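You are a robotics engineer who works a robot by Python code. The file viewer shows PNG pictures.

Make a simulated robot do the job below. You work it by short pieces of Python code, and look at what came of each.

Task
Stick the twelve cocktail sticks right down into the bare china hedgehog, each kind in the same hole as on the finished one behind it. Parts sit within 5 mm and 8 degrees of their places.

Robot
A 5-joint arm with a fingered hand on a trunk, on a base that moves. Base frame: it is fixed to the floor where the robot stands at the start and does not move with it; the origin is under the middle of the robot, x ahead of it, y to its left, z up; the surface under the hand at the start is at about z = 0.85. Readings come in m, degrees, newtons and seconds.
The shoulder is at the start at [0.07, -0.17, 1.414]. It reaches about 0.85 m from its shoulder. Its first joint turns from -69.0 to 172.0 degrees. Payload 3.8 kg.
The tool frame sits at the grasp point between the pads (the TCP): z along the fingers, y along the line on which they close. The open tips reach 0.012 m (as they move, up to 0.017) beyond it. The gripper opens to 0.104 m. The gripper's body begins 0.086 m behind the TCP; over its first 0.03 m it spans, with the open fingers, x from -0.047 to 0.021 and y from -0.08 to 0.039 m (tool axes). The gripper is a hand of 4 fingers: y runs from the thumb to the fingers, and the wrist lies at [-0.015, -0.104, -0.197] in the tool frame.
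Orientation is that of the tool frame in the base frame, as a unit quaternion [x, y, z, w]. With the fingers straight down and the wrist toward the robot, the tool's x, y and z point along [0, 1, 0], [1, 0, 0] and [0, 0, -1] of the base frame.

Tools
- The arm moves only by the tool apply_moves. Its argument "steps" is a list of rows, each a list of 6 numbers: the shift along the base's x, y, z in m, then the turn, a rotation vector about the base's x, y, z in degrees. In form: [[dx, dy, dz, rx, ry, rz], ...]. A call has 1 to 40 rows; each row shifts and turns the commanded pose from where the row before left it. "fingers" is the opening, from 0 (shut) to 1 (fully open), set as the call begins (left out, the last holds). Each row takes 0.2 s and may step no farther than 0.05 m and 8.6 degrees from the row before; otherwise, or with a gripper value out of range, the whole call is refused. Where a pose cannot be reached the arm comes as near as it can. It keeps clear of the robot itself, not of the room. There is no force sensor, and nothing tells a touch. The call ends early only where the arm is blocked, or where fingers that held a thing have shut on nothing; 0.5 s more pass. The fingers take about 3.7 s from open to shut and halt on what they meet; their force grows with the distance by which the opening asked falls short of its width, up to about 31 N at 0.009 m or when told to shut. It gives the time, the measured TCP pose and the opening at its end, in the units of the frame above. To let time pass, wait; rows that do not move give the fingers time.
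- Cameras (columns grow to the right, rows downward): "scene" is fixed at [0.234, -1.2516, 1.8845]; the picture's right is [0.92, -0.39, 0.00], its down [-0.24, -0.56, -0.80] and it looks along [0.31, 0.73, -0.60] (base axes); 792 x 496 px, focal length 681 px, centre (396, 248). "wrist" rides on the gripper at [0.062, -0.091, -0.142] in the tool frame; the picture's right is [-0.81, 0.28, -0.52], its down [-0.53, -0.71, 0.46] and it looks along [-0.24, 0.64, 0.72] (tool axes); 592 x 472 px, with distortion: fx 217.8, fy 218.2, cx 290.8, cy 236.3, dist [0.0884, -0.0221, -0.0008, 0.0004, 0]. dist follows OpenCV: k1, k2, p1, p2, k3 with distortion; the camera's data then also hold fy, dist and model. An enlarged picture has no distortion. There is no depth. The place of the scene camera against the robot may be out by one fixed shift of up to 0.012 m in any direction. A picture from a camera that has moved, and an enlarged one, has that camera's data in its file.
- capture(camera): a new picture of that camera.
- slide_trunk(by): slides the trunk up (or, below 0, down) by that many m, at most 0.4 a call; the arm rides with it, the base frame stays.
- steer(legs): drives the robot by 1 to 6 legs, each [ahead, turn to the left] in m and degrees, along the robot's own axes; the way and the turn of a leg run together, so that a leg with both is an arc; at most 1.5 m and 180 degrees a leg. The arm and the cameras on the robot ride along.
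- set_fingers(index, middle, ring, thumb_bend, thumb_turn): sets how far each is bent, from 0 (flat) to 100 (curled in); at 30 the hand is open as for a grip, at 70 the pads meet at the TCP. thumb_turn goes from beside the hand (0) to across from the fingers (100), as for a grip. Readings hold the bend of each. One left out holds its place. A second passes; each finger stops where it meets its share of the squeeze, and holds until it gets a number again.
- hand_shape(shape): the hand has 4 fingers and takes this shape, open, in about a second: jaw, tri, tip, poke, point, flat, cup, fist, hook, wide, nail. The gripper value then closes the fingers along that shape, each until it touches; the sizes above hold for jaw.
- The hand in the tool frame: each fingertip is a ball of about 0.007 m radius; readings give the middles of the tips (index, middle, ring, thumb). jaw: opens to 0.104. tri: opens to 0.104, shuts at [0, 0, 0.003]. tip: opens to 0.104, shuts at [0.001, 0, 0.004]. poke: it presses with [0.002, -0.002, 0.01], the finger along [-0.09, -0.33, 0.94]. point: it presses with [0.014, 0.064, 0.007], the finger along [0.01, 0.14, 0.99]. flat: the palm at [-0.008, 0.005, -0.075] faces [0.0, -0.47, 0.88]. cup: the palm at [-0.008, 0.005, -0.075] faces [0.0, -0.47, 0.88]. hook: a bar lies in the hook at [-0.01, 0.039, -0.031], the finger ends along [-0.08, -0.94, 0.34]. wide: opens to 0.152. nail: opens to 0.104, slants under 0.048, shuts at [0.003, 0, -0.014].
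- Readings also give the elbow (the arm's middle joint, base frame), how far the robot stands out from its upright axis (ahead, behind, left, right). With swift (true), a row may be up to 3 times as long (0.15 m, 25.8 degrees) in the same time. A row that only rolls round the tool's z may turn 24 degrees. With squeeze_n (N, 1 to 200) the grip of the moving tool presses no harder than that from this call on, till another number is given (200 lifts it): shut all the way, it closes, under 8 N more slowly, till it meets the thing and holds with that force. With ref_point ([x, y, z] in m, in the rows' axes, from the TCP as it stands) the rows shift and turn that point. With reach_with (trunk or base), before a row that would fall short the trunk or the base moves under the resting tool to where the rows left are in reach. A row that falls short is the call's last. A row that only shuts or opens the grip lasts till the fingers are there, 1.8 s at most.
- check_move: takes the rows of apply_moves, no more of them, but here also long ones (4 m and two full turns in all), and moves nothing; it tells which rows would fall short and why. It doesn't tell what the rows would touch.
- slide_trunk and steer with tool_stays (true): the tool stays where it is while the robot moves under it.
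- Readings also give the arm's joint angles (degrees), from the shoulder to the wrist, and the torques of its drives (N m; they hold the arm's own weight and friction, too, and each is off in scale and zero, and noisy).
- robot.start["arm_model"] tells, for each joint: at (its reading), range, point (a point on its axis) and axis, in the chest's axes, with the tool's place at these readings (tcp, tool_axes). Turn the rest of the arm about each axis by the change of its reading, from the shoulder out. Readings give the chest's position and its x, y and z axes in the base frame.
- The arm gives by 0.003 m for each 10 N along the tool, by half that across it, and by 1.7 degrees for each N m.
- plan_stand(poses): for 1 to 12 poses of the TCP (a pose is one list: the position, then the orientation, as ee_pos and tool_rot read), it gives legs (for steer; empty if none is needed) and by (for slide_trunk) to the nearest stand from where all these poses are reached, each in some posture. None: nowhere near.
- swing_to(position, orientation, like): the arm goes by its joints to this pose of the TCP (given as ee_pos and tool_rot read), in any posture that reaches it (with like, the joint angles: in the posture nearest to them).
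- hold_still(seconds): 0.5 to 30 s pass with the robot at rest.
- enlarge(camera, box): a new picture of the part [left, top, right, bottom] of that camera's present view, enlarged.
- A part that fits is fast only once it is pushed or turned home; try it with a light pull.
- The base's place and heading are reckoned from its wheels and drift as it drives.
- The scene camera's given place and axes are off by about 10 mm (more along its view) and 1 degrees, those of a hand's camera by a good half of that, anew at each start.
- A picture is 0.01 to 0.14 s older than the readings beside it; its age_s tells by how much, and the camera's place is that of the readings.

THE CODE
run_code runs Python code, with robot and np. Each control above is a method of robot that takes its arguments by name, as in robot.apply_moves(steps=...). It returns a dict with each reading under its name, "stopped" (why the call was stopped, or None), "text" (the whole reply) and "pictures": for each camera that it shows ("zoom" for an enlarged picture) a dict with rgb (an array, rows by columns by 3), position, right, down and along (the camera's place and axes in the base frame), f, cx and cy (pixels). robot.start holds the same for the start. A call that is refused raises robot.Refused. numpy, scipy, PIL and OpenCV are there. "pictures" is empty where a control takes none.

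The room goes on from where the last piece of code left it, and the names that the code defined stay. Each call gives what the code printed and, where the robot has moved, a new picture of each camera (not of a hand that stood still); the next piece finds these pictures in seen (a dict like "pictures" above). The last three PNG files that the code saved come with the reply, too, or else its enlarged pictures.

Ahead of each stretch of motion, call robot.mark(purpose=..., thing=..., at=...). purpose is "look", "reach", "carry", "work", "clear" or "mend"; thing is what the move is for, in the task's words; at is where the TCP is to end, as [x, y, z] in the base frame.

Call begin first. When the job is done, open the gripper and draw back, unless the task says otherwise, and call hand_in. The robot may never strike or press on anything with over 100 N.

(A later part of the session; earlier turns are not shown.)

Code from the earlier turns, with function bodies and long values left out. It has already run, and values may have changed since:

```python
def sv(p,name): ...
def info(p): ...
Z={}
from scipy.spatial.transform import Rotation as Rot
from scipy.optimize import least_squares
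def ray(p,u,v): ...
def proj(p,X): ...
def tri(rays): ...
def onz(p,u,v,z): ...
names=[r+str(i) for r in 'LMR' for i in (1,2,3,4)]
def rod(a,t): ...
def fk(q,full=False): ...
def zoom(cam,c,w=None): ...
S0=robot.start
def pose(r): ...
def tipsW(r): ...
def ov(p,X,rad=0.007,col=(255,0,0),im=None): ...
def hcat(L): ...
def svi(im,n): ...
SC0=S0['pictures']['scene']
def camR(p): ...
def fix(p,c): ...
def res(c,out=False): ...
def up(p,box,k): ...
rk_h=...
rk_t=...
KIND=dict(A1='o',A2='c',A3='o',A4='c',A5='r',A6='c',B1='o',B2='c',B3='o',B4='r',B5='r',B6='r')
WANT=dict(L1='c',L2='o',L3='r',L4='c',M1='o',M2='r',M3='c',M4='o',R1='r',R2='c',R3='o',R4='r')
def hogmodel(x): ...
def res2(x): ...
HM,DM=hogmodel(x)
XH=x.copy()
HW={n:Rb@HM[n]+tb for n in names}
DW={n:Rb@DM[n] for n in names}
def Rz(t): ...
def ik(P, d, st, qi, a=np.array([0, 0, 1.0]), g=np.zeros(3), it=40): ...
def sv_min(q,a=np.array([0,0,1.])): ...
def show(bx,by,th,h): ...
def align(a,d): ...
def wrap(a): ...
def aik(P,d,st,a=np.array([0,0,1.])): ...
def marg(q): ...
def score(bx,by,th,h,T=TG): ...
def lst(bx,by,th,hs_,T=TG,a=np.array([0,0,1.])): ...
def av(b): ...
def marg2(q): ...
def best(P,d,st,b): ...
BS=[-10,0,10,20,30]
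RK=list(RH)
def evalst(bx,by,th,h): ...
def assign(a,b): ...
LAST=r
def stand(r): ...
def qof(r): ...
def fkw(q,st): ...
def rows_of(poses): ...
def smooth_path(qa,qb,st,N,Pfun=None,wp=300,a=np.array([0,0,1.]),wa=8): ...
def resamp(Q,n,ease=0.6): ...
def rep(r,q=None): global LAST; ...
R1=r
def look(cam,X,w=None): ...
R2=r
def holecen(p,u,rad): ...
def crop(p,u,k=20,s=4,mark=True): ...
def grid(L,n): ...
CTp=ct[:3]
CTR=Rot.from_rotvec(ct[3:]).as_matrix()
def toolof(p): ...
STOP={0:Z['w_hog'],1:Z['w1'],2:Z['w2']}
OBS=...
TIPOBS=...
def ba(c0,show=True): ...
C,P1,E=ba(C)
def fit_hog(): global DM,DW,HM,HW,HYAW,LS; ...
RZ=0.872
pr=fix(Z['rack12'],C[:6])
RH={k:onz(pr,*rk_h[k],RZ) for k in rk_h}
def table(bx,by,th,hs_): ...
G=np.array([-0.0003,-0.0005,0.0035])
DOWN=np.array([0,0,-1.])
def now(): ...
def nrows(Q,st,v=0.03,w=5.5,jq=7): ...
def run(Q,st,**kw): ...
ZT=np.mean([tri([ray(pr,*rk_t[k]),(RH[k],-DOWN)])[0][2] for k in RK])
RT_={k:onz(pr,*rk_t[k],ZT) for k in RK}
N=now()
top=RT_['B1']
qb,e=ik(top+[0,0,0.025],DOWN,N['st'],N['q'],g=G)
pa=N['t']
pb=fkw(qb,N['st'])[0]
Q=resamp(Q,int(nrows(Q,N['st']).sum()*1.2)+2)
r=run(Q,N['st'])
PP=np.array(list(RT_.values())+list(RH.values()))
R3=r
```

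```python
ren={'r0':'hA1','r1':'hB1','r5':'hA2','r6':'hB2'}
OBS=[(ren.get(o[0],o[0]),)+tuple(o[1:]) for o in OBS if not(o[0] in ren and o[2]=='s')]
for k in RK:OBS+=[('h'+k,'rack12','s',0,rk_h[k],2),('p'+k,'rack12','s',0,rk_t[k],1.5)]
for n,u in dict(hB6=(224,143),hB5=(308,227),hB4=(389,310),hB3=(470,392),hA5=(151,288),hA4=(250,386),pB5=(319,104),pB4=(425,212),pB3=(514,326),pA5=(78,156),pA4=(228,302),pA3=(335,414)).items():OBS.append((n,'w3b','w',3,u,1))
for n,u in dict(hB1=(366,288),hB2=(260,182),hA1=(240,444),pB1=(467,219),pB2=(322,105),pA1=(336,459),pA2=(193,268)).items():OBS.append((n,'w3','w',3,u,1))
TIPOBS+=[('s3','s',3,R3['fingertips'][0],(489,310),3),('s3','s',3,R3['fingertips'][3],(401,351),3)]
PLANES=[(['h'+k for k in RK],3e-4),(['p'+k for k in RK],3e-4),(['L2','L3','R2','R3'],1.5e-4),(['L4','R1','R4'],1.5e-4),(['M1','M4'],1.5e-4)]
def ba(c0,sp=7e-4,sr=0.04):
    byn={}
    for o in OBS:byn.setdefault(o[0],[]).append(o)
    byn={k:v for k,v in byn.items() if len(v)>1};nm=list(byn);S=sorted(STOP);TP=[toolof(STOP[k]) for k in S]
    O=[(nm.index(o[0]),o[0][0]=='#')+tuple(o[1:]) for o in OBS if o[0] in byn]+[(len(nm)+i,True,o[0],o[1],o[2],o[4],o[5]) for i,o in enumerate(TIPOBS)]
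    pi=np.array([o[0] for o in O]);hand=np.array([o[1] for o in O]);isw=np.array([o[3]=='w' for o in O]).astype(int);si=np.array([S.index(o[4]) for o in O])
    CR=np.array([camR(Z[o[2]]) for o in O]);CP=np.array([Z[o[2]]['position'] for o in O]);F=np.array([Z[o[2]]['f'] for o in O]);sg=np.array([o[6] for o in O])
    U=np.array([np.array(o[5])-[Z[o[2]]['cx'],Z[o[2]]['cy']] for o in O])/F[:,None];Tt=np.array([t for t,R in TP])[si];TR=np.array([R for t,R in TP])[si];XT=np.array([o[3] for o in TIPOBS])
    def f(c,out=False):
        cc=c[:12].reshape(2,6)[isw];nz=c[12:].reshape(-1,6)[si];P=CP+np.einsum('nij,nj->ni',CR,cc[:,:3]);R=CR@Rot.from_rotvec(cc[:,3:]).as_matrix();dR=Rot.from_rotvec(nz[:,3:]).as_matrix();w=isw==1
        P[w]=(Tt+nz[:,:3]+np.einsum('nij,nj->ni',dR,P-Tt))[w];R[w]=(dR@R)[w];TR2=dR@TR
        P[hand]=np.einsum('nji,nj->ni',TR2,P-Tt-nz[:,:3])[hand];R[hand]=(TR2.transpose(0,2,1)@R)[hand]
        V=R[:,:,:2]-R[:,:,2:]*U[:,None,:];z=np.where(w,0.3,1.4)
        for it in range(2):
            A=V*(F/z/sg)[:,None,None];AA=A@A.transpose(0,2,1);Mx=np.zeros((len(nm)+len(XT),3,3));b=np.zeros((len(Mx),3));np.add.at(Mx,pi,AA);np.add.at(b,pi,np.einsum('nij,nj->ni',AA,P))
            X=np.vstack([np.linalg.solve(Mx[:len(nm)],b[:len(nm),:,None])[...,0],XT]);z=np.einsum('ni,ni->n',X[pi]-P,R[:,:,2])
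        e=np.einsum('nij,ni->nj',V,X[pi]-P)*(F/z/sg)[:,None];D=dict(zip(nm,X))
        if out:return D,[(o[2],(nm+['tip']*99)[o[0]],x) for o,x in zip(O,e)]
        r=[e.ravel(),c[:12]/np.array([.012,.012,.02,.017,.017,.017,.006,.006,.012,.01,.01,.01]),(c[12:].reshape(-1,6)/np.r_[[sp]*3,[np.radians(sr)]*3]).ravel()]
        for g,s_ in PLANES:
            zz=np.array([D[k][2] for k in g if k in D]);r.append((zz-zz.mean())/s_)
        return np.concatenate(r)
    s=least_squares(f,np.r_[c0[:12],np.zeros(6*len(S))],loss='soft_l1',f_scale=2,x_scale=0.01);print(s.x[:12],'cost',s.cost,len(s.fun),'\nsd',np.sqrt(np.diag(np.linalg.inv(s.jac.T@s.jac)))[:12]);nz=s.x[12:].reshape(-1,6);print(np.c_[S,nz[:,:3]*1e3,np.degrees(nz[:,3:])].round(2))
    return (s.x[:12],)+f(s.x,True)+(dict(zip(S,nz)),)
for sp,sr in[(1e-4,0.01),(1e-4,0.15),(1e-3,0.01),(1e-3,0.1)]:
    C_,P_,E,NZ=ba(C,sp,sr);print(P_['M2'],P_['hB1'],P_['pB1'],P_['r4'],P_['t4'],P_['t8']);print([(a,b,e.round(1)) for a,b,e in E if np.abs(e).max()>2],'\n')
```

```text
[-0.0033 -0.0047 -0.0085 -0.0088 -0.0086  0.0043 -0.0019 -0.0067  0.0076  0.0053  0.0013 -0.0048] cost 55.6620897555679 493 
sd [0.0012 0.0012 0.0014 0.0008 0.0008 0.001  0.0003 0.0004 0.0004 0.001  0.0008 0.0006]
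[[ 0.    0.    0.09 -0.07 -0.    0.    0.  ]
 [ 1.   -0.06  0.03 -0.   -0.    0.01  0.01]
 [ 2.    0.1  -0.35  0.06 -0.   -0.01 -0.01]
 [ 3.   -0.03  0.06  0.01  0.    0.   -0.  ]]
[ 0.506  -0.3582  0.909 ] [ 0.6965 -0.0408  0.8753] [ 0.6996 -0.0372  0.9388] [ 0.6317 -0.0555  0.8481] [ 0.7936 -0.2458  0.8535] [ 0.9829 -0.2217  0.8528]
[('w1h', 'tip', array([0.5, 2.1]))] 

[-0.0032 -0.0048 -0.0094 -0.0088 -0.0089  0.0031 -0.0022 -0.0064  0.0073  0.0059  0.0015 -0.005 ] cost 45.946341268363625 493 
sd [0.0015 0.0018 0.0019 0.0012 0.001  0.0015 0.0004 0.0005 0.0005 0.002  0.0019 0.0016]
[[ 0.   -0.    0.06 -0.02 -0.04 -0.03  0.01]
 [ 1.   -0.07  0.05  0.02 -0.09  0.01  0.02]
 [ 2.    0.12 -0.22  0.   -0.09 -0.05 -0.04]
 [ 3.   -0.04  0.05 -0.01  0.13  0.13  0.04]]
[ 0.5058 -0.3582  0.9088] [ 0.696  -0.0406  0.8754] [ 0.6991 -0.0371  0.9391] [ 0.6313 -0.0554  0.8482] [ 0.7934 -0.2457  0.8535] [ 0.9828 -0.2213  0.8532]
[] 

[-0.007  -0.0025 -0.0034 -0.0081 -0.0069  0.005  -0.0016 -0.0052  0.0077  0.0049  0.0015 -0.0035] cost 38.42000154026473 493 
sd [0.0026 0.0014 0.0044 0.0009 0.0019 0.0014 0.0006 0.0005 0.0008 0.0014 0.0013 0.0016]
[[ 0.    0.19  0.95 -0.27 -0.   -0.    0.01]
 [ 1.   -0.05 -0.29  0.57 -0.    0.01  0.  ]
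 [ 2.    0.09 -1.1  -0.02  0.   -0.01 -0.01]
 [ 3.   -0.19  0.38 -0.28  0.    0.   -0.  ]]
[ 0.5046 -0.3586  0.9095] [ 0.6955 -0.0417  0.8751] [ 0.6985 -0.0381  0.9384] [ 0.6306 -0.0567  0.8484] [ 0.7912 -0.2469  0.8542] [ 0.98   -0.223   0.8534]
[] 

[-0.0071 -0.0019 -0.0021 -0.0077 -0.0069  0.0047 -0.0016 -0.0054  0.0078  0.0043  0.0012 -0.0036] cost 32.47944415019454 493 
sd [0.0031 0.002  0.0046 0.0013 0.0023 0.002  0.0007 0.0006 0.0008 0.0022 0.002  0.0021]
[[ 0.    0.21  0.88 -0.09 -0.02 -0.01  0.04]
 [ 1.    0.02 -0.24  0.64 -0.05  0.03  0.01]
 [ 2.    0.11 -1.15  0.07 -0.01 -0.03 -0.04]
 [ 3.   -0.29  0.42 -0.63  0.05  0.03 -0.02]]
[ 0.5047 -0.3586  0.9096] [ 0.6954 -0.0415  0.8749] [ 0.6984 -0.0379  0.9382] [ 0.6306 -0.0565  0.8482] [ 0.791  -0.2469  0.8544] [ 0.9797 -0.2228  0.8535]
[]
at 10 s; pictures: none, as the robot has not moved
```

```python
RD={0:S0,1:R1,2:R2,3:R3};RAW={k:dict(info(v)) for k,v in STOP.items()}
def blend(r,w,wt=(0.6,0.2,0.2),wr=0.5):
    p,R=fkw(qof(r),stand(r));t,Rt=toolof(w)
    return wt[0]*p+wt[1]*t+wt[2]*pose(r)[0],Rot.from_rotvec(wr*Rot.from_matrix(Rt@R.T).as_rotvec()).as_matrix()@R
def setcam(p,t,R):
    p['position']=t+R@CTp;p['right'],p['down'],p['along']=(R@CTR).T;return p
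def reset(wt,wr):
    ks={o[1]:o[3] for o in OBS if o[2]=='w'};ks.update({o[0]:o[2] for o in TIPOBS if o[1]=='w'})
    for k,s_ in ks.items():setcam(Z[k],*blend(RD[s_],RAW[s_],wt,wr))
    for s_ in STOP:setcam(STOP[s_],*blend(RD[s_],RAW[s_],wt,wr))
for wt,wr in[((1,0,0),0),((1,0,0),1),((0,1,0),1),((0,0,1),1),((.6,.2,.2),0.5)]:
    reset(wt,wr);print(wt,wr);C_,P_,E,NZ=ba(C,1.5e-4,0.02);print(P_['M2'],P_['hB1'],P_['pB1'],P_['r4'],P_['t4'],P_['t8'],'\n')
```

```text
(1, 0, 0) 0
[-0.008  -0.0013 -0.0044 -0.0075 -0.006   0.0056 -0.0011 -0.005   0.0077  0.0045  0.0021 -0.0023] cost 45.339459911734394 493 
sd [0.0014 0.0013 0.0017 0.0009 0.0009 0.0011 0.0004 0.0004 0.0005 0.0012 0.0009 0.0007]
[[ 0.    0.16 -0.13  0.01 -0.01 -0.01  0.02]
 [ 1.   -0.02  0.02  0.36 -0.02 -0.03 -0.01]
 [ 2.   -0.18  0.14 -0.34  0.03  0.04 -0.01]
 [ 3.    0.03 -0.03 -0.01  0.    0.   -0.  ]]
[ 0.5044 -0.3594  0.9097] [ 0.6956 -0.0426  0.8754] [ 0.6987 -0.039   0.9387] [ 0.6308 -0.0576  0.8488] [ 0.7911 -0.2482  0.8546] [ 0.9799 -0.2244  0.8539] 

(1, 0, 0) 1
[-0.0089 -0.0006 -0.004  -0.007  -0.0053  0.005  -0.0008 -0.005   0.0078  0.005   0.0021 -0.002 ] cost 42.62317648695634 493 
sd [0.0014 0.0013 0.0017 0.0009 0.0009 0.0011 0.0004 0.0004 0.0005 0.0012 0.0009 0.0007]
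[[ 0.    0.17 -0.11 -0.03 -0.   -0.01  0.02]
 [ 1.   -0.04 -0.    0.33 -0.02  0.01  0.  ]
 [ 2.   -0.17  0.14 -0.23  0.02 -0.01 -0.03]
 [ 3.    0.04 -0.03 -0.01  0.    0.   -0.  ]]
[ 0.5045 -0.3596  0.9099] [ 0.6959 -0.0426  0.8756] [ 0.6988 -0.0391  0.9389] [ 0.631  -0.0577  0.8489] [ 0.7911 -0.2483  0.8551] [ 0.9799 -0.2245  0.8544] 

(0, 1, 0) 1
[-0.0043 -0.0038 -0.0074 -0.0084 -0.008   0.0038 -0.002  -0.0063  0.0077  0.0056  0.0017 -0.0045] cost 49.21734661582221 493 
sd [0.0014 0.0014 0.0017 0.0009 0.0009 0.0011 0.0004 0.0005 0.0005 0.0012 0.0009 0.0007]
[[ 0.    0.03  0.18 -0.1  -0.    0.    0.01]
 [ 1.   -0.1  -0.    0.04 -0.01  0.02  0.02]
 [ 2.    0.13 -0.48  0.05 -0.01 -0.02 -0.03]
 [ 3.   -0.05  0.11  0.01  0.01  0.   -0.  ]]
[ 0.5059 -0.3583  0.9089] [ 0.6965 -0.0409  0.8751] [ 0.6995 -0.0373  0.9386] [ 0.6317 -0.0557  0.848 ] [ 0.7933 -0.246   0.8536] [ 0.9825 -0.2219  0.853 ] 

(0, 0, 1) 1
[-0.002  -0.0016 -0.0074 -0.0083 -0.0103  0.0036 -0.0026 -0.0053  0.0084  0.0051 -0.0003 -0.0062] cost 60.839597554835834 493 
sd [0.0014 0.0013 0.0017 0.0009 0.0009 0.0011 0.0004 0.0005 0.0005 0.0012 0.0009 0.0007]
[[ 0.    0.02  0.06 -0.36  0.01  0.01  0.03]
 [ 1.    0.26 -0.18  0.16 -0.01  0.01  0.01]
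 [ 2.   -1.18  0.12  0.12 -0.01 -0.02 -0.03]
 [ 3.    0.08 -0.01 -0.02  0.    0.   -0.01]]
[ 0.5048 -0.3592  0.9072] [ 0.6951 -0.0407  0.8728] [ 0.6982 -0.037   0.9363] [ 0.6301 -0.0557  0.8459] [ 0.7921 -0.2463  0.8515] [ 0.9814 -0.2216  0.8506] 

(0.6, 0.2, 0.2) 0.5
[-0.0059 -0.0018 -0.0059 -0.0079 -0.0073  0.0049 -0.0015 -0.0053  0.008   0.0048  0.0015 -0.0035] cost 39.081228333634755 493 
sd [0.0013 0.0013 0.0016 0.0008 0.0009 0.0011 0.0004 0.0004 0.0005 0.0012 0.0009 0.0007]
[[ 0.    0.12 -0.04 -0.07 -0.01 -0.    0.02]
 [ 1.    0.03 -0.01  0.27 -0.01 -0.01  0.  ]
 [ 2.   -0.22  0.05 -0.14  0.01  0.01 -0.02]
 [ 3.    0.04  0.   -0.    0.    0.   -0.  ]]
[ 0.5048 -0.3593  0.9089] [ 0.6957 -0.042   0.8747] [ 0.6988 -0.0383  0.9381] [ 0.6309 -0.0569  0.8479] [ 0.7919 -0.2474  0.8536] [ 0.9809 -0.2234  0.8529]
at 10 s; pictures: none, as the robot has not moved
```

```python
WT_=(0.6,0.25,0.15);reset(WT_,0.6)
def refit():
    global C,P1,E,NZ,RH,RT_
    C,P1,E,NZ=ba(C,4e-4,0.04);fit_hog();RH={k:P1['h'+k] for k in RK if 'h'+k in P1};RT_={k:P1['p'+k] for k in RK if 'p'+k in P1}
    pr=fix(Z['rack12'],C[:6]);zh=np.mean([v[2] for v in RH.values()]);zt=np.mean([v[2] for v in RT_.values()]);print(zh,zt,[(a,b,e.round(1)) for a,b,e in E if np.abs(e).max()>2.2])
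    for k in RK:RH.setdefault(k,onz(pr,*rk_h[k],zh));RT_.setdefault(k,onz(pr,*rk_t[k],zt))
refit()
def now():
    w=robot.capture(camera='wrist')['pictures']['wrist'];t,R=blend(LAST,w,WT_,0.6);s=stand(LAST);q=qof(LAST);p,Rm=fkw(q,s)
    return dict(q=q,st=(s[0]+(t-p),s[1]),t=t,R=R,raw=info(w),w=setcam(w,t,R))
def look(cam,X,w=None):
    if cam=='scene':return zoom(cam,proj(fix(SC0,C[:6]),X),w)
    n=now();return setcam(zoom(cam,proj(fix(n['w'],C[6:]),X),w),n['t'],n['R'])
def fx(p):return fix(p,C[:6] if p['position'][1]<-1 else C[6:])
def unit(v):return v/np.linalg.norm(v)
N=now();setcam(Z['w3h'],N['t'],N['R'])
oc,e=tri([ray(fx(Z['rack12']),708,645),ray(fx(Z['w3h']),283,287)]);d=unit(RH['B1']-RT_['B1']);print(oc,e,RT_['B1'],(oc-RT_['B1'])@d,RT_['B1']+0.0145*d)
def line(N,W,a=np.array([0,0,1.]),g=G):
    # W: list of (P,d,n); eased straight pieces for tool point g and tool axis a
    Q=[N['q']];p,R=fkw(Q[0],N['st']);P0_=p+R@g;d0=R@a
    for P,d,n in W:
        for i in range(1,n+1):
            s=i/n;q,e=ik(P0_+(P-P0_)*s,unit(d0+(d-d0)*s),N['st'],Q[-1],a,g);assert e<3e-4,(e,q);Q.append(q)
        P0_,d0=P,d
    return np.array(Q)
oc=RT_['B1']+0.0145*d
Q=line(N,[(oc-0.02*d,d,3),(oc,d,4)]);r=run(Q,N['st'])
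N=now();print('olive in tool',N['R'].T@(oc-N['t']))
def tipsN(N):return np.array(LAST['fingertips'])[[0,3]]@N['R'].T+N['t']
a=look('scene',oc);b=look('wrist',oc);Z['s4']=a;Z['w4']=b
svi(hcat([ov(fx(up(a,(246,98,546,398),2)),tipsN(N)),ov(fx(b),np.vstack([tipsN(N),oc]))]),'a.png')
```

```text
[-0.0067 -0.0018 -0.0046 -0.0077 -0.007   0.0047 -0.0016 -0.0053  0.0076  0.0048  0.0016 -0.0035] cost 33.58500616683876 493 
sd [0.0019 0.0016 0.0027 0.001  0.0013 0.0014 0.0005 0.0005 0.0006 0.0015 0.0012 0.0011]
[[ 0.    0.24  0.08 -0.08 -0.01 -0.01  0.03]
 [ 1.    0.02 -0.06  0.4  -0.02  0.    0.01]
 [ 2.   -0.27 -0.1  -0.16  0.01  0.   -0.03]
 [ 3.    0.01  0.08 -0.12  0.01  0.01 -0.01]]
hog 4.423382855043406 0.06176693054058468 [ 0.0169 -0.1     5.5156] 7.179973691799122e-05
0.8748275275247076 0.9385144248290576 []
[ 0.6979 -0.0391  0.9241] [array([0., 0., 0.]), array([-0., -0., -0.])] [ 0.6985 -0.0382  0.9384] 0.014399191487815332 [ 0.6978 -0.039   0.924 ]
t 11.4 stop None ee [ 0.6976 -0.0378  0.9246] q [ 50.2  -9.   26.3 -43.9 -14.2] plan [ 50.7  -8.9  25.5 -43.6 -14.2] chest [ 0.     -0.0003  1.415 ] meas-fk mm [ 0.7 -0.  -1.8] [-0.02 -0.12 -0.02] open 0.0259 [-0.0003, 0.021, 0.0037] [-0.0003, -0.0223, 0.0032]
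  err mm [-1.05  0.32 -1.19] deg [ 0.14 -0.03 -0.04]
olive in tool [-0.001   0.0003  0.0023]
at 11 s; pictures: scene, wrist, a.png
```

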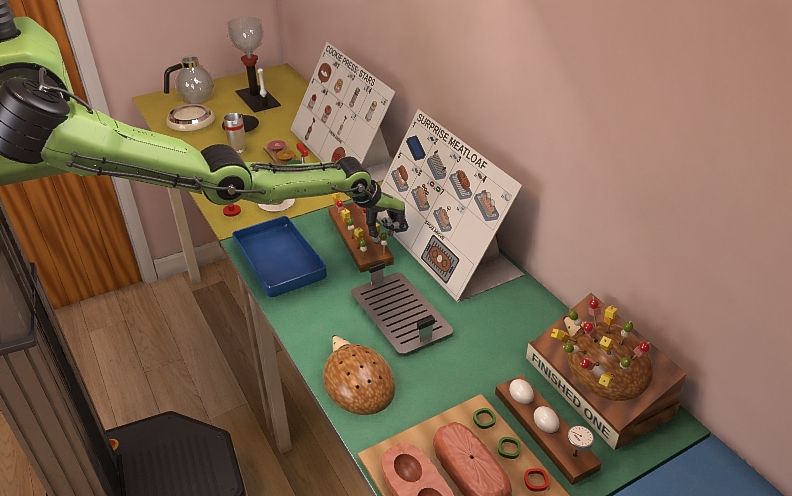

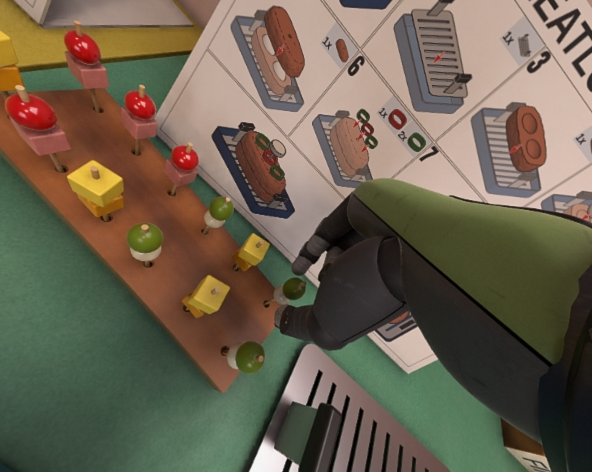

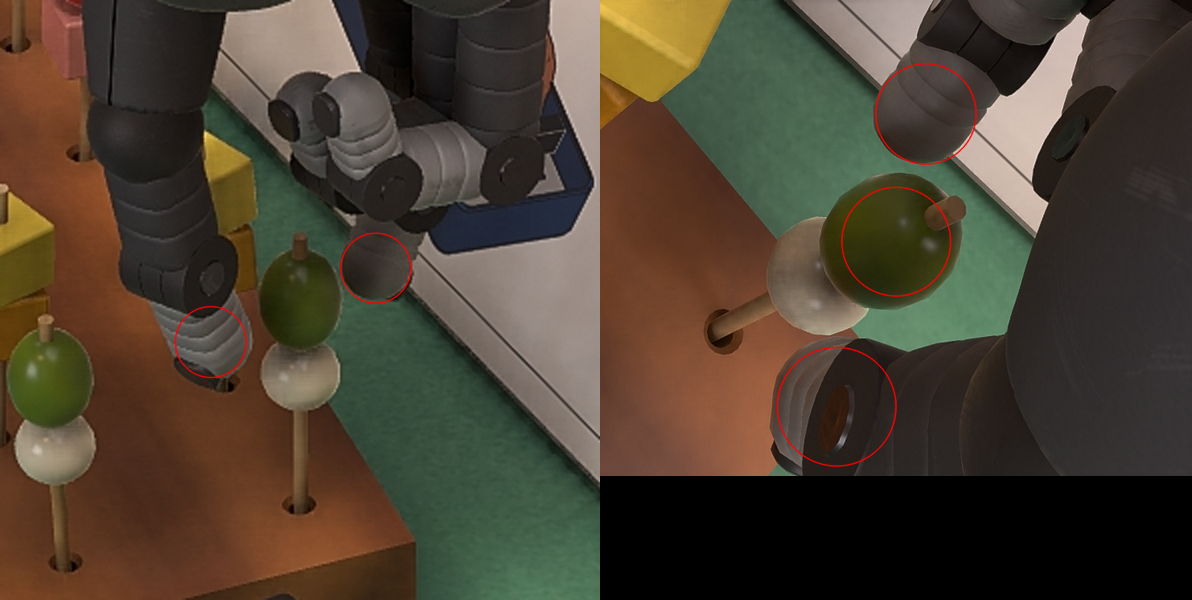

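```python
RD[4]=LAST;RAW[4]=N['raw'];STOP[4]=Z['w4']
OBS+=[('hB1','w4','w',4,(122,332),1),('pB1','w4','w',4,(355,208),1)]
TIPOBS+=[('w4','w',4,LAST['fingertips'][0],(323,115),2),('s4','s',4,LAST['fingertips'][0],(246+376/2-.25,98+267/2-.25),1.5)]
r=robot.apply_moves(steps=[[0]*6],fingers=0,squeeze_n=9);rep(r);print(r['text'])
def both(X,marks=None,rad=0.0015,name='a.png',w=None):
    a=look('scene',X);b=look('wrist',X,w);a2=up(a,(246,108,546,388),2);ims=[]
    for p in(a2,b):ims.append(p['rgb'] if marks is None else ov(fx(p),np.array(marks),rad,(0,255,255)))
    svi(hcat(ims),name);return a2,b
a,b=both(oc+0.02*d)
```

```text
t 12.7 stop None ee [ 0.6977 -0.0379  0.9246] q [ 50.3  -9.   26.2 -43.8 -14.2] plan None chest [ 0.     -0.0003  1.415 ] meas-fk mm [ 0.  -0.2 -2.5] [-0.02 -0.02 -0.02] open 0.0116 [0.0006, 0.0127, 0.0043] [0.0003, -0.0126, 0.0029]
clock: 12.7
ee_pos: [0.6977, -0.0379, 0.9246]
tool_rot: [0.582, 0.812, -0.036, -0.003]
opening: 0.0116
shape: tip
bend: [65.0, 96.0, 98.0, 66.0, 100.0]
fingertips: [[0.0006, 0.0127, 0.0043], [-0.0086, -0.0043, -0.0506], [-0.0251, -0.0072, -0.06], [0.0003, -0.0126, 0.0029]]
joint angles: [50.3, -9.0, 0.0, 26.2, 0.0, -43.8, -14.2]
joint torques: [17.92, -2.51, 0.18, 6.2, 0.16, 0.62, 0.0]
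elbow: [0.3496, -0.1159, 1.2262]
joints allow a turn about the tool's z of: [0.0, 0.0]
trunk travel left (down, up): [-0.866, 0.074]
robot x, y, heading: [0.0015, -0.0014, 0.3]
stands out: [0.749, 0.272, 0.309, 0.309]
chest position: [0.0, -0.0003, 1.415]
chest axes: [[1.0, 0.0, 0.0], [0.0, 1.0, 0.0001], [0.0, -0.0001, 1.0]]
at 13 s; pictures: scene, wrist, a.png
```

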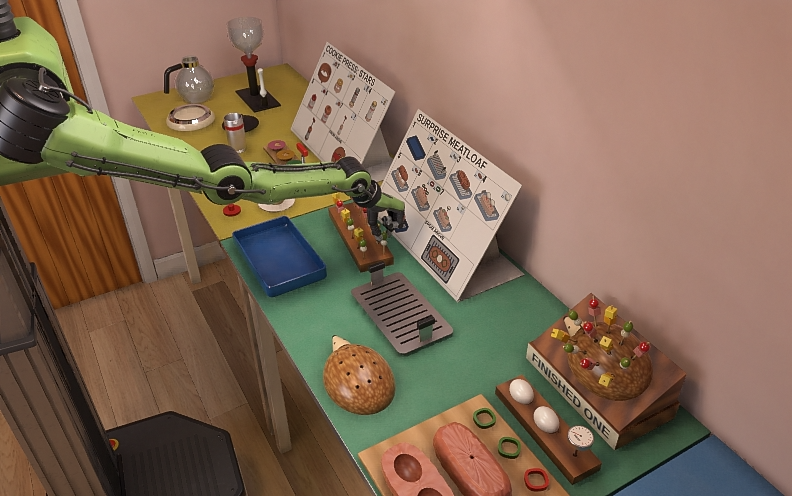

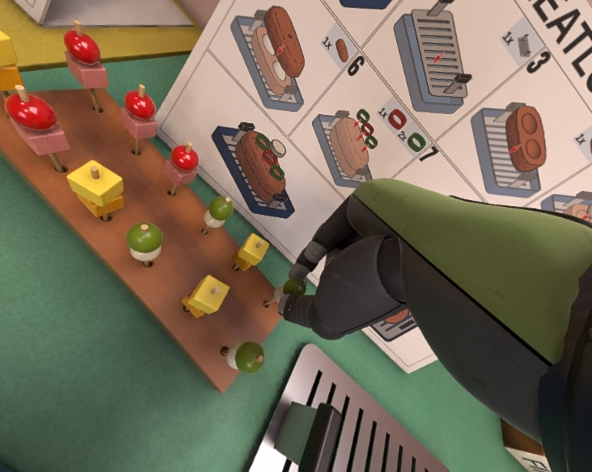

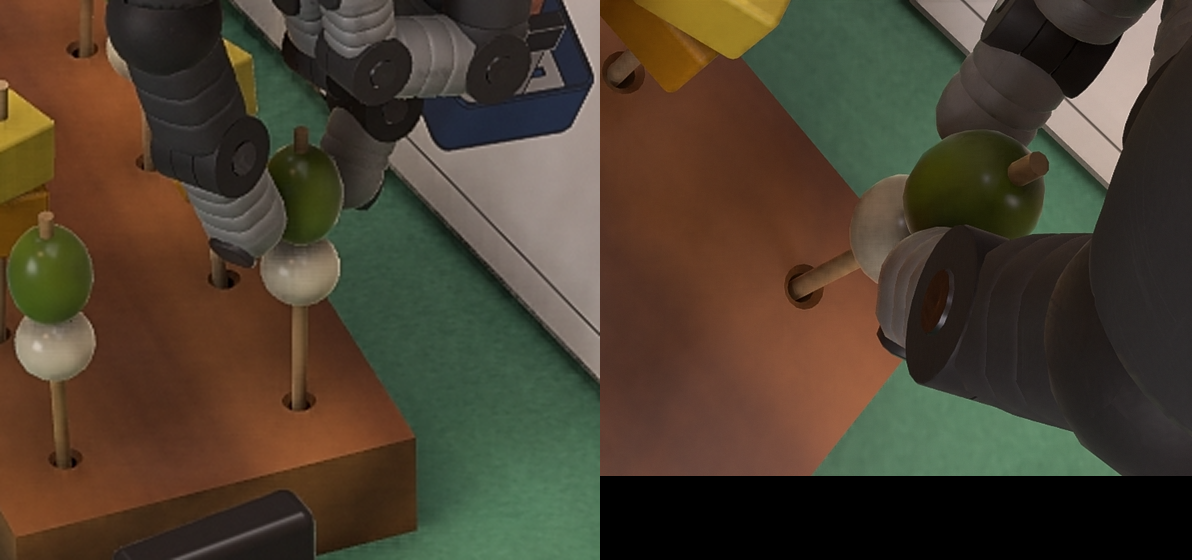

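```python
def chain(L):
    o=[]
    for (a,ra),(b,rb) in zip(L[:-1],L[1:]):
        a=np.array(a);b=np.array(b)
        for s in np.linspace(0,1,int(np.linalg.norm(b-a)/0.004)+2):o.append(np.r_[a+(b-a)*s,ra+(rb-ra)*s])
    return o
HAND=np.array(chain([((0,-.0223,.0032),.0078),((.002,-.031,-.012),.009),((.008,-.038,-.045),.012),((.008,-.035,-.08),.016)])+chain([((0,.021,.0037),.0078),((.002,.029,-.012),.009),((.006,.038,-.036),.009),((.01,.028,-.075),.01)])
 +chain([((-.009,-.003,-.047),.008),((-.009,.003,-.032),.008),((-.009,.028,-.03),.009),((-.009,.03,-.075),.009)])+chain([((-.0245,-.007,-.056),.008),((-.026,-.002,-.04),.008),((-.027,.022,-.033),.009),((-.03,.028,-.075),.009)])
 +chain([((-.012,0,-.095),.036),((-.015,-.07,-.15),.04),((-.015,-.104,-.197),.045)])+chain([((.062,-.091,-.142),.03),((.062,-.1,-.155),.03)]))
def stickballs(top,d,kind):
    R_={'o':(.0088,.008),'c':(.0115,.0115),'r':(.0088,.0115)}[kind]
    return np.array([np.r_[top+d*s,r_] for s,r_ in[(0,.002),(.004,.002),(.012,R_[0]),(.017,R_[0]),(.028,R_[1]),(.034,R_[1]),(.045,.002),(.052,.002),(.06,.002)]])
def clr(t,R,B,Hd=None):
    Hd=HAND if Hd is None else Hd;P=Hd[:,:3]@R.T+t;return (np.linalg.norm(P[:,None]-B[None,:,:3],axis=2)-Hd[:,3:]-B[None,:,3]).min()
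refit();GD=0.0145
def survey(st,L):
    for n,b in L:
        if n in names:P=HW[n]+DW[n]*(LS-GD);d=-DW[n];O={m:stickballs(HW[m]+DW[m]*LS,-DW[m],WANT[m]) for m in names if m!=n}
        else:P=RT_[n]+DOWN*GD;d=DOWN;O={m:stickballs(RT_[m],DOWN,KIND[m]) for m in RK if m!=n}
        m,q=best(P,d,st,b);m2,q2=best(P-0.045*d,d,st,b)
        if q is None or q2 is None:print(n,b,'no');continue
        t,R=fkw(q,st);t=t-R@G;c={m:clr(t,R,B) for m,B in O.items()}
        print(n,b,q.round(0),q2.round(0),'yaw %d'%np.degrees(np.arctan2(R[1,1],R[0,1])),{k:round(v*1e3,1) for k,v in c.items() if v<0.007})
st1=stand(LAST)
survey(st1,[(n,b) for n in('M1','L2','R3','M4','L1','M3','R2','L4') for b in(0,15,30)]+[(k,b) for k in('B2','A1','A2','A3','B3','A4') for b in(0,30)])
st2=(np.array([0.04,0.004,1.415]),Rz(12));print()
survey(st2,[(n,b) for n in('M1','L2','R3','L1','R2','L4','M2','L3','R1','R4') for b in(0,15,30)]+[(k,b) for k in('B3','A3','A4','A5','A6','B4','B5','B6') for b in(0,30)])
```

```text
[-0.0063 -0.002  -0.0049 -0.0078 -0.0073  0.0046 -0.0012 -0.0055  0.0076  0.0046  0.0013 -0.0038] cost 34.71809929380824 507 
sd [0.0018 0.0016 0.0026 0.001  0.0012 0.0014 0.0003 0.0004 0.0005 0.0015 0.0012 0.001 ]
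[[ 0.    0.15  0.03 -0.08 -0.01 -0.01  0.03]
 [ 1.    0.1  -0.04  0.38 -0.02  0.    0.01]
 [ 2.   -0.3  -0.05 -0.18  0.01  0.   -0.03]
 [ 3.   -0.16  0.24 -0.29  0.02  0.01 -0.01]
 [ 4.    0.2  -0.17  0.18 -0.   -0.    0.  ]]
hog 4.398892192692089 0.06177933174555902 [ 0.0136 -0.0829  5.5337] 7.040853060591799e-05
0.8748180764715136 0.9385474942101254 []
M1 0 [  2.  17. 103. -66.  -8.] [  3.  16. 111. -75. -10.] yaw 6 {'L1': np.float64(5.1)}
M1 15 [  0.  16. 104. -63. -34.] [  2.  14. 111. -72. -36.] yaw 25 {'L1': np.float64(6.0)}
M1 30 [ -4.  15. 105. -53. -53.] [ -4.  14. 113. -62. -55.] yaw 39 {'L1': np.float64(6.5)}
L2 0 [-22.  39. 101. -15.  35.] [-30.  51. 109. -13.  38.] yaw 1 {}
L2 15 [-22.  37. 102. -12.   7.] [-30.  49. 110. -10.  10.] yaw 25 {}
L2 30 [-23.  35.  97.   1. -19.] [-31.  47. 105.   3. -17.] yaw 46 {}
R3 0 [ 39.  20.  51. -85.  19.] [ 45.  21.  49. -88.  16.] yaw -38 {}
R3 15 [ 38.  19.  52. -83.  -7.] [ 44.  20.  51. -86.  -9.] yaw -14 {}
R3 30 [ 32.  19.  63. -80. -26.] [ 37.  19.  62. -84. -28.] yaw 5 {}
M4 0 [ 48.  26.  29. -98.  98.] [  51.   28.   32. -105.   98.] yaw -127 {}
M4 15 [ 41.  26.  42. -95.  62.] [  44.   28.   44. -101.   62.] yaw -90 {'M3': np.float64(4.4)}
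M4 30 [ 29.  26.  64. -88.  29.] [ 33.  28.  64. -95.  29.] yaw -48 {'M3': np.float64(3.4)}
L1 0 [-20.  27. 106. -22.   2.] [-25.  32. 116. -29.   4.] yaw 19 {}
L1 15 [-21.  25. 105. -18. -25.] [-25.  29. 116. -25. -24.] yaw 37 {}
L1 30 [-22.  23. 100.  -6. -47.] [-28.  28. 112. -12. -46.] yaw 50 {}
M3 0 [ 14.  26.  89. -87.  63.] [ 17.  28.  93. -97.  66.] yaw -64 {}
M3 15 [ 13.  26.  90. -81.  32.] [ 16.  28.  94. -91.  35.] yaw -37 {}
M3 30 [  7.  26.  95. -69.   5.] [ 10.  28. 100. -80.   7.] yaw -8 {}
R2 0 [ 32.  17.  65. -86.   0.] [ 37.  16.  65. -91.  -2.] yaw -15 {}
R2 15 [ 31.  15.  67. -84. -24.] [ 35.  15.  68. -89. -26.] yaw 7 {}
R2 30 [ 25.  15.  76. -81. -43.] [ 30.  14.  76. -86. -45.] yaw 24 {}
L4 0 no
L4 15 no
L4 30 no
B2 0 [ 48. -12.  28. -40. -13.] [ 44. -13.  44. -53. -15.] yaw 19 {'A2': np.float64(-1.3)}
B2 30 [ 37. -15.  44. -37. -60.] [ 35. -15.  56. -47. -61.] yaw 53 {'A2': np.float64(2.4), 'B3': np.float64(-4.2)}
A1 0 [ 30.  -9.  62. -56. -14.] [ 30. -10.  70. -65. -15.] yaw 15 {}
A1 30 [ 23. -12.  69. -47. -60.] [ 23. -13.  77. -56. -61.] yaw 49 {'A2': np.float64(-1.8)}
A2 0 [ 34. -13.  54. -53. -18.] [ 33. -14.  64. -63. -19.] yaw 21 {'B2': np.float64(1.8)}
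A2 30 [ 26. -16.  63. -45. -64.] [ 26. -17.  72. -54. -65.] yaw 54 {'A3': np.float64(6.3)}
A3 0 [ 36. -17.  49. -51. -23.] [ 35. -18.  59. -61. -24.] yaw 28 {}
A3 30 [ 27. -20.  59. -44. -68.] [ 27. -21.  68. -53. -70.] yaw 60 {'A4': np.float64(-7.9)}
B3 0 no
B3 30 [ 41. -17.  36. -33. -62.] [ 38. -18.  50. -45. -63.] yaw 57 {'B2': np.float64(2.0), 'B4': np.float64(-0.6)}
A4 0 [ 40. -19.  40. -47. -24.] [ 39. -20.  51. -58. -26.] yaw 32 {}
A4 30 no

M1 0 [-20.  38. 114. -64.  25.] [-18.  39. 122. -74.  27.] yaw 2 {'L1': np.float64(5.3)}
M1 15 [-20.  37. 115. -60.  -3.] [-19.  37. 123. -70.  -2.] yaw 24 {'L1': np.float64(5.8)}
M1 30 [-25.  38. 115. -48. -25.] [-25.  40. 123. -58. -22.] yaw 44 {}
L2 0 [-51.  76.  94.  20.  15.] [ -24.   43.  124. -104.  150.] yaw 72 {'L1': np.float64(5.5)}
L2 15 [-51.  73.  93.  23. -11.] [ -21.   43.  123. -107.  124.] yaw 88 {'L1': np.float64(2.2), 'L3': np.float64(3.4)}
L2 30 no
R3 0 [  23.   33.   66. -101.   53.] [  28.   34.   66. -104.   49.] yaw -68 {'R2': np.float64(2.8)}
R3 15 [ 23.  32.  67. -97.  24.] [  28.   33.   67. -100.   21.] yaw -43 {}
R3 30 [ 17.  32.  75. -92.   1.] [ 22.  33.  75. -96.  -2.] yaw -17 {}
L1 0 no
L1 15 no
L1 30 no
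R2 0 [ 14.  31.  84. -97.  34.] [  19.   31.   85. -102.   31.] yaw -39 {}
R2 15 [ 13.  30.  84. -93.   6.] [ 18.  30.  86. -99.   4.] yaw -16 {}
R2 30 [  8.  29.  90. -87. -15.] [ 13.  29.  92. -93. -17.] yaw 6 {}
L4 0 [-31.  57.  58.  48.  66.] [-34.  63.  54.  63.  57.] yaw 12 {}
L4 15 [-31.  56.  58.  54.  36.] [-35.  62.  54.  67.  28.] yaw 43 {}
L4 30 [-28.  52.  52.  63.  10.] [-31.  57.  49.  74.   6.] yaw 64 {'L3': np.float64(5.7)}
M2 0 [-17.  43. 112. -78.  70.] [-12.  44. 118. -94.  76.] yaw -40 {}
M2 15 [-18.  44. 112. -70.  39.] [-14.  45. 118. -85.  45.] yaw -10 {}
M2 30 [-28.  50. 113. -48.  13.] [-27.  54. 121. -62.  21.] yaw 25 {}
L3 0 no
L3 15 [-42.  64.  75.  44.   6.] [-56.  83.  76.  56. -15.] yaw 74 {'L2': np.float64(5.1)}
L3 30 [-39.  58.  70.  52. -14.] [-48.  70.  71.  62. -25.] yaw 84 {'L2': np.float64(1.3), 'L4': np.float64(5.1)}
R1 0 [  9.  26.  92. -92.   7.] [ 14.  25.  94. -98.   3.] yaw -10 {}
R1 15 [  8.  25.  93. -89. -19.] [ 13.  24.  95. -96. -22.] yaw 12 {}
R1 30 [  3.  25.  98. -83. -38.] [  8.  24. 101. -90. -41.] yaw 30 {}
R4 0 [ 42.  35.  28. -93.  60.] [ 47.  37.  27. -94.  53.] yaw -91 {'R3': np.float64(3.5)}
R4 15 [ 42.  35.  29. -89.  31.] [ 47.  37.  27. -89.  25.] yaw -65 {'R3': np.float64(6.2)}
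R4 30 [ 34.  34.  43. -90.  11.] [ 39.  36.  42. -91.   6.] yaw -41 {}
B3 0 [ 30.  -5.  63. -56.  -7.] [ 30.  -5.  72. -65.  -7.] yaw 19 {}
B3 30 [ 23.  -8.  69. -47. -53.] [ 24.  -8.  78. -56. -54.] yaw 55 {'B2': np.float64(2.7), 'B4': np.float64(-0.6)}
A3 0 [ 21.  -7.  77. -62. -11.] [ 22.  -8.  85. -70. -12.] yaw 23 {}
A3 30 [ 14. -10.  82. -51. -58.] [ 15. -11.  90. -60. -59.] yaw 57 {'A4': np.float64(-7.2)}
A4 0 [ 23. -10.  72. -60. -16.] [ 24. -11.  80. -69. -17.] yaw 28 {}
A4 30 [ 17. -13.  78. -50. -62.] [ 17. -14.  86. -59. -63.] yaw 62 {'A3': np.float64(3.7), 'A5': np.float64(1.7)}
A5 0 [ 28. -14.  65. -58. -21.] [ 28. -15.  73. -67. -22.] yaw 35 {}
A5 30 [ 20. -17.  71. -48. -66.] [ 20. -18.  80. -58. -68.] yaw 67 {'A6': np.float64(-2.1)}
A6 0 [ 34. -17.  53. -53. -23.] [ 34. -18.  62. -63. -25.] yaw 40 {}
A6 30 [ 25. -20.  62. -45. -69.] [ 25. -21.  71. -54. -70.] yaw 72 {'A5': np.float64(5.9)}
B4 0 [ 35.  -8.  54. -53. -11.] [ 34.  -9.  64. -62. -12.] yaw 25 {}
B4 30 [ 27. -11.  62. -44. -57.] [ 27. -11.  71. -54. -58.] yaw 59 {'B5': np.float64(-0.1)}
B5 0 [ 40. -11.  44. -48. -14.] [ 39. -12.  55. -58. -15.] yaw 30 {}
B5 30 [ 31. -14.  54. -41. -60.] [ 31. -15.  65. -51. -62.] yaw 64 {'B6': np.float64(0.7)}
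B6 0 [ 46. -14.  32. -42. -17.] [ 43. -15.  46. -55. -19.] yaw 35 {}
B6 30 [ 35. -17.  46. -38. -63.] [ 34. -18.  58. -49. -65.] yaw 69 {}
at 13 s; pictures: none, as the robot has not moved
```

```python
INRACK=set(RK)-{'B1'};DONE=set()
def obstacles(skip=()):
    B=[stickballs(RT_[k],unit(RH[k]-RT_[k]),KIND[k]) for k in INRACK if k not in skip]+[stickballs(HW[m]+DW[m]*LS,-DW[m],WANT[m]) for m in DONE if m not in skip]
    return np.vstack(B)
def ss(s):s=np.clip(s,0,1);return s*s*(3-2*s)
def arc(N,Pb,db,a0,a1,u0,l0,l1,k0=0.06,k1=0.05,g0=G,g1=G,u1=None,side=np.zeros(3),n=40):
    st=N['st'];p,R=fkw(N['q'],st);Pa=p+R@g0;da=R@a0;u1=-db if u1 is None else u1;A=Pa+u0*l0;B=Pb+u1*l1
    W=[(Pa+u0*l0*s,da,a0,g0) for s in np.linspace(0,1,9)[1:]]
    for t in np.linspace(0,1,n+1)[1:]:
        s=ss(t);W.append(((1-t)**3*A+3*t*(1-t)**2*(A+u0*k0)+3*t*t*(1-t)*(B+u1*k1)+t**3*B+side*np.sin(np.pi*t)**2,unit(da+(db-da)*s),unit(a0+(a1-a0)*s),g0+(g1-g0)*s))
    W+=[(B-u1*l1*s,db,a1,g1) for s in np.linspace(0,1,5)[1:]];Q=[N['q']];em=0
    for P,d,a,g in W:
        q,e=ik(P,d,st,Q[-1],a,g);Q.append(q);em=max(em,e)
    return np.array(Q),em
def timed(Q,st,v0=0.006,v1=0.005,vm=0.034,gain=0.25):
    P=np.array([fkw(q,st)[0] for q in Q]);ds=np.linalg.norm(np.diff(P,axis=0),axis=1);s=np.cumsum(ds)-ds/2
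    v=np.minimum.reduce([v0+gain*s,v1+0.35*(ds.sum()-s),vm+0*s]);c=np.r_[0,np.cumsum(np.maximum(ds/v,nrows(Q,st,vm))+1e-9)];n=int(np.ceil(c[-1]))
    return np.array([np.interp(np.linspace(0,c[-1],n+1),c,Q[:,j]) for j in range(5)]).T
def check(Q,st,held=None,skip=()):
    B=obstacles(skip);ch=[];cs=[];lo=[]
    for q in Q:
        t,R=fkw(q,st);ch.append(clr(t,R,B))
        if held is not None:cs.append(clr(t,R,B,held));lo.append(t+R@held[-1,:3])
    print('hand clr %.1f mm at %d/%d'%(min(ch)*1e3,np.argmin(ch),len(Q)),'' if held is None else 'stick clr %.1f at %d'%(min(cs)*1e3,np.argmin(cs)),'qmin',Q.min(0).round(0),'qmax',Q.max(0).round(0),'jump',np.abs(np.diff(Q,axis=0)).max().round(1),'end',Q[-1].round(0))
    if held is not None:print('tip path',np.array(lo)[::6].round(3).tolist())
    return min(ch+cs)
def heldballs(a,kind,L=0.09):
    top=G-a*GD;return np.vstack([stickballs(top,a,kind),[np.r_[top+a*s,.002] for s in np.linspace(0.065,L,6)]])
A0=av(0);UP=-DOWN;N=now();n='L2'
Qd,em=arc(N,HW[n]+DW[n]*(0.090-GD+0.012),-DW[n],A0,A0,UP,0.035,0.008,k0=0.07,k1=0.05);print(em);c=check(Qd,N['st'],heldballs(A0,'o'));Q=timed(Qd,N['st']);print(len(Q))
print(robot.check_move(steps=rows_of([fkw(q,N['st']) for q in Q]))['text'])
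```

```text
1.899660357607571e-06
hand clr 11.0 mm at 0/53 stick clr 23.1 at 0 qmin [-32.  -9.  26. -72. -16.] qmax [ 50.  56. 121. -12.  42.] jump 5.2 end [-29.  51. 109. -13.  38.]
tip path [[0.694, -0.043, 0.848], [0.694, -0.043, 0.874], [0.687, -0.052, 0.902], [0.655, -0.092, 0.923], [0.607, -0.154, 0.937], [0.554, -0.225, 0.944], [0.506, -0.291, 0.944], [0.473, -0.341, 0.937], [0.467, -0.361, 0.921]]
28
every row is in reach
fingertips at the last pose, as now bent (base frame): [[0.447, -0.354, 0.986], [0.408, -0.363, 1.029], [0.403, -0.379, 1.038], [0.424, -0.36, 0.976]]
at 13 s; pictures: scene, wrist
```

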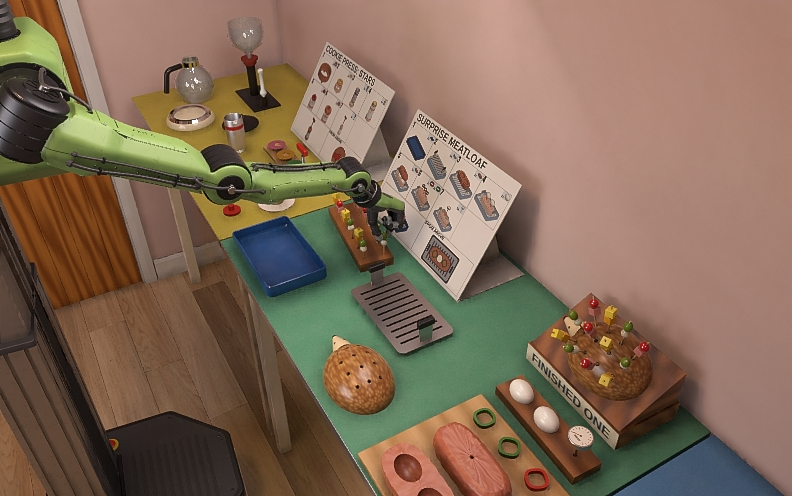

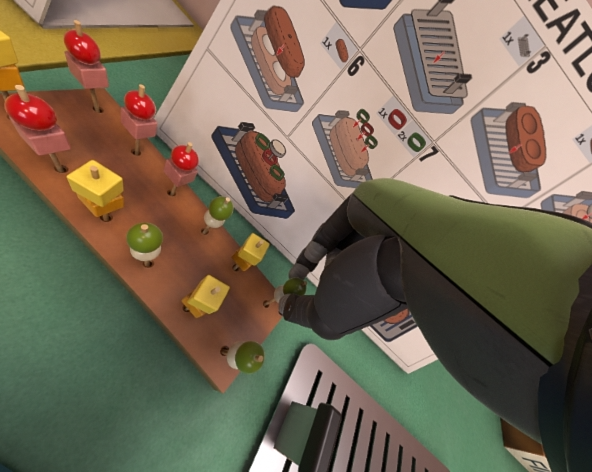

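```python
h1=tri([ray(fx(Z['s_tray']),169,158),ray(fx(Z['w2t']),754-592,283)]);h2=tri([ray(fx(Z['s_tray']),345,356),ray(fx(Z['w1t']),1114-592,240)]);print(h1[0],h2[0])
FIXED=np.array([np.r_[h[0]+[dx,0,-0.006],0.009] for h in(h1,h2) for dx in np.linspace(-0.02,0.02,7)])
def obstacles(skip=()):
    B=[stickballs(RT_[k],unit(RH[k]-RT_[k]),KIND[k]) for k in INRACK if k not in skip]+[stickballs(HW[m]+DW[m]*LS,-DW[m],WANT[m]) for m in DONE if m not in skip]
    return np.vstack(B+[FIXED])
Qd,em=arc(N,HW[n]+DW[n]*(0.090-GD+0.010),-DW[n],A0,A0,UP,0.035,0.008,k0=0.11,k1=0.05);c=check(Qd,N['st'],heldballs(A0,'o'));Q=timed(Qd,N['st'])
assert em<1e-4 and c>0.008
robot.mark(purpose='carry',thing='olive cocktail stick',at=list(HW[n]+DW[n]*0.051))
r=run(Q,N['st']);N=now()
a,b=both(HW[n]+DW[n]*0.035,[HW[n]])
```

```text
[ 0.647  -0.1208  0.9136] [ 0.672  -0.3315  0.9157]
hand clr 11.0 mm at 0/53 stick clr 23.1 at 0 qmin [-31.  -9.  26. -75. -16.] qmax [ 50.  55. 122. -12.  42.] jump 5.3 end [-29.  50. 109. -14.  38.]
tip path [[0.694, -0.043, 0.848], [0.694, -0.043, 0.874], [0.687, -0.052, 0.912], [0.655, -0.092, 0.94], [0.608, -0.154, 0.954], [0.555, -0.225, 0.956], [0.507, -0.291, 0.95], [0.474, -0.341, 0.938], [0.468, -0.362, 0.92]]
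t 18.7 stop None ee [ 0.4335 -0.358   0.9824] q [-29.1  50.1 108.9 -13.5  38.5] plan [-29.   49.9 109.  -13.6  38.3] chest [-0.0002 -0.0007  1.4151] meas-fk mm [-0.3 -0.2  0. ] [ 0.08 -0.01  0.03] open 0.0116 [0.0006, 0.0127, 0.0043] [0.0003, -0.0126, 0.0029]
  err mm [-0.7  -1.15 -0.01] deg [-0.01  0.07  0.01]
at 19 s; pictures: scene, wrist, a.png
```

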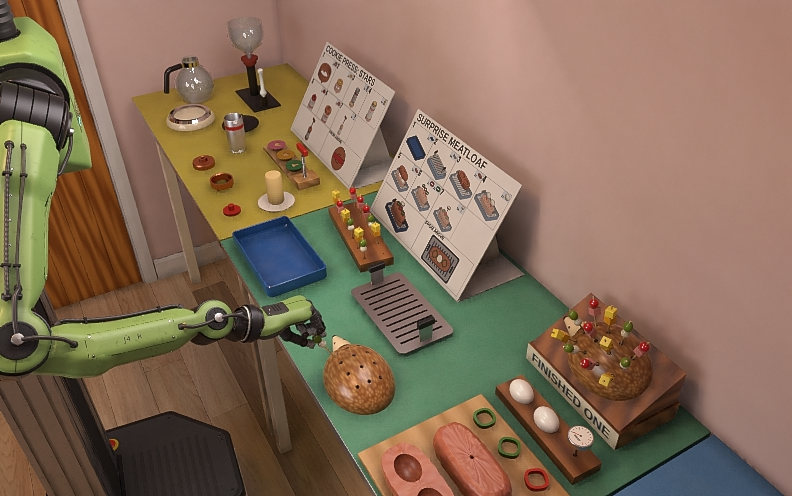

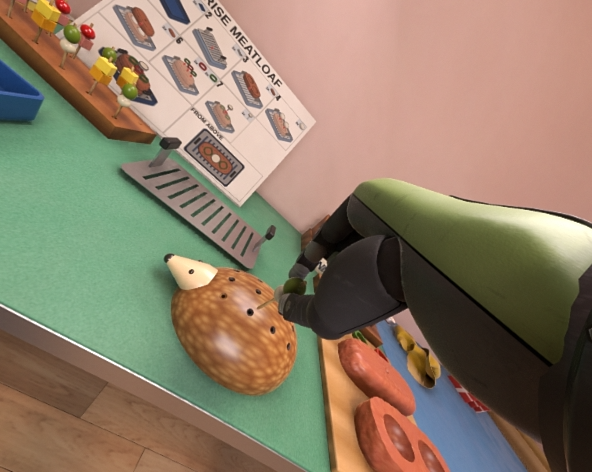

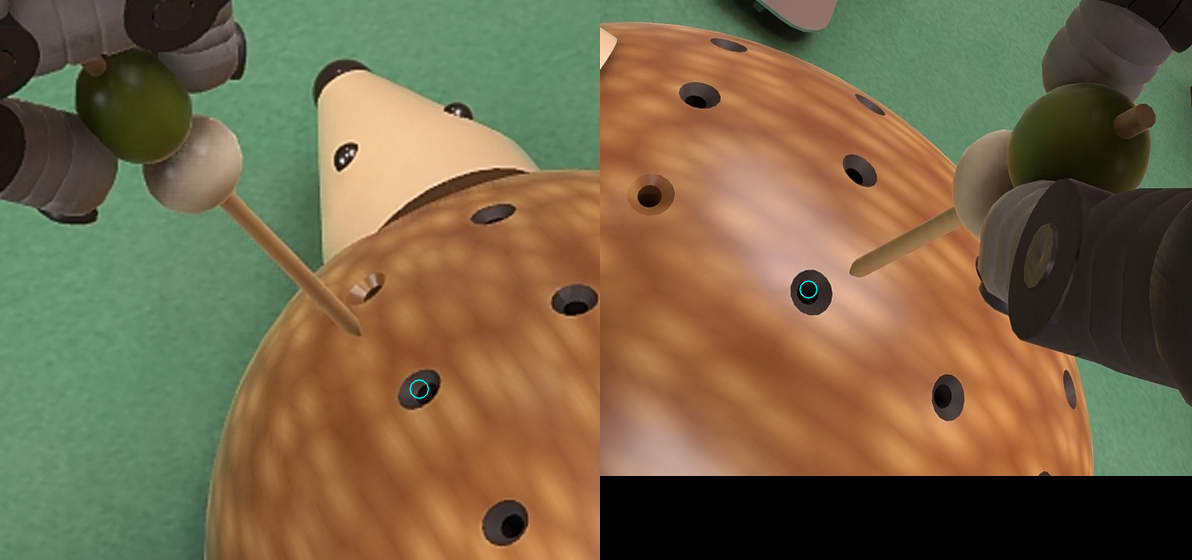

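```python
def regis(p,skip=(),add=None,tol=0.002):
    # shift the camera sideways so that the visible free holes match
    q=fx(p);D=[];L=[]
    for m in names[1:]:
        if m in DONE or m in skip:continue
        v=q['position']-HW[m];z=-v@q['along']
        if unit(v)@DW[m]<0.35:continue
        u0=proj(q,HW[m]);u=holecen(q,u0,0.004*q['f']/z)
        if u is None:continue
        e=(u-u0)*z/q['f']
        if np.linalg.norm(e)<tol:D.append(e);L.append((m,u))
    if not D:print('  no holes');return q
    D=np.array(D);md=np.median(D,0);print('  reg',len(D),(md*1e3).round(2),'spread',(np.abs(D-md).max(1)*1e3).round(2))
    if add is not None:
        for (m,u),e in zip(L,D):
            if np.linalg.norm(e-md)<3e-4:OBS.append((m,add[0],'w',add[1],u,0.8))
    q['position']=q['position']-md[0]*q['right']-md[1]*q['down'];return q
def addstop(b,N):
    k=max(STOP)+1;Z['ws%d'%k]=b;STOP[k]=b;RD[k]=LAST;RAW[k]=N['raw'];return 'ws%d'%k,k
def measure(n,a,b,tip_s,tip_w,top_s,top_w,add=True):
    N=now();qa=regis(a);qb=regis(b,add=addstop(b,N) if add else None)
    tip,e=tri([ray(qa,*tip_s),ray(qb,*tip_w)]);top,e2=tri([ray(qa,*top_s),ray(qb,*top_w)]);d=unit(tip-top);v=tip-HW[n];h=v@DW[n]
    print('L %.1f'%(np.linalg.norm(tip-top)*1e3),'gap',(np.linalg.norm(e[0])*2e3).round(2),(np.linalg.norm(e2[0])*2e3).round(2),'height %.1f'%(h*1e3),'lat',((v-h*DW[n])*1e3).round(2),'ang %.2f'%np.degrees(np.arccos(-d@DW[n])),'tool tip',N['R'].T@(tip-N['t']),'top',N['R'].T@(top-N['t']))
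    return N['R'].T@(tip-N['t']),N['R'].T@d
gt,at=measure(n,a,b,(360,334),(250,272),(94,66),(543,117))
svi(hcat([crop(a,(360,334),30,4),crop(b,(250,272),30,4),crop(a,(94,66),30,4),crop(b,(543,117),30,4)]),'b.png')
```

```text
reg 2 [-0.02  0.06] spread [0.06 0.06]
  reg 4 [0.48 0.52] spread [0.04 0.06 0.04 0.01]
L 82.2 gap 0.14 1.12 height 17.7 lat [-0.37  0.09 -0.2 ] ang 1.66 tool tip [0.0009 0.     0.0716] top [-0.0011  0.0013 -0.0106]
at 19 s; pictures: b.png
```

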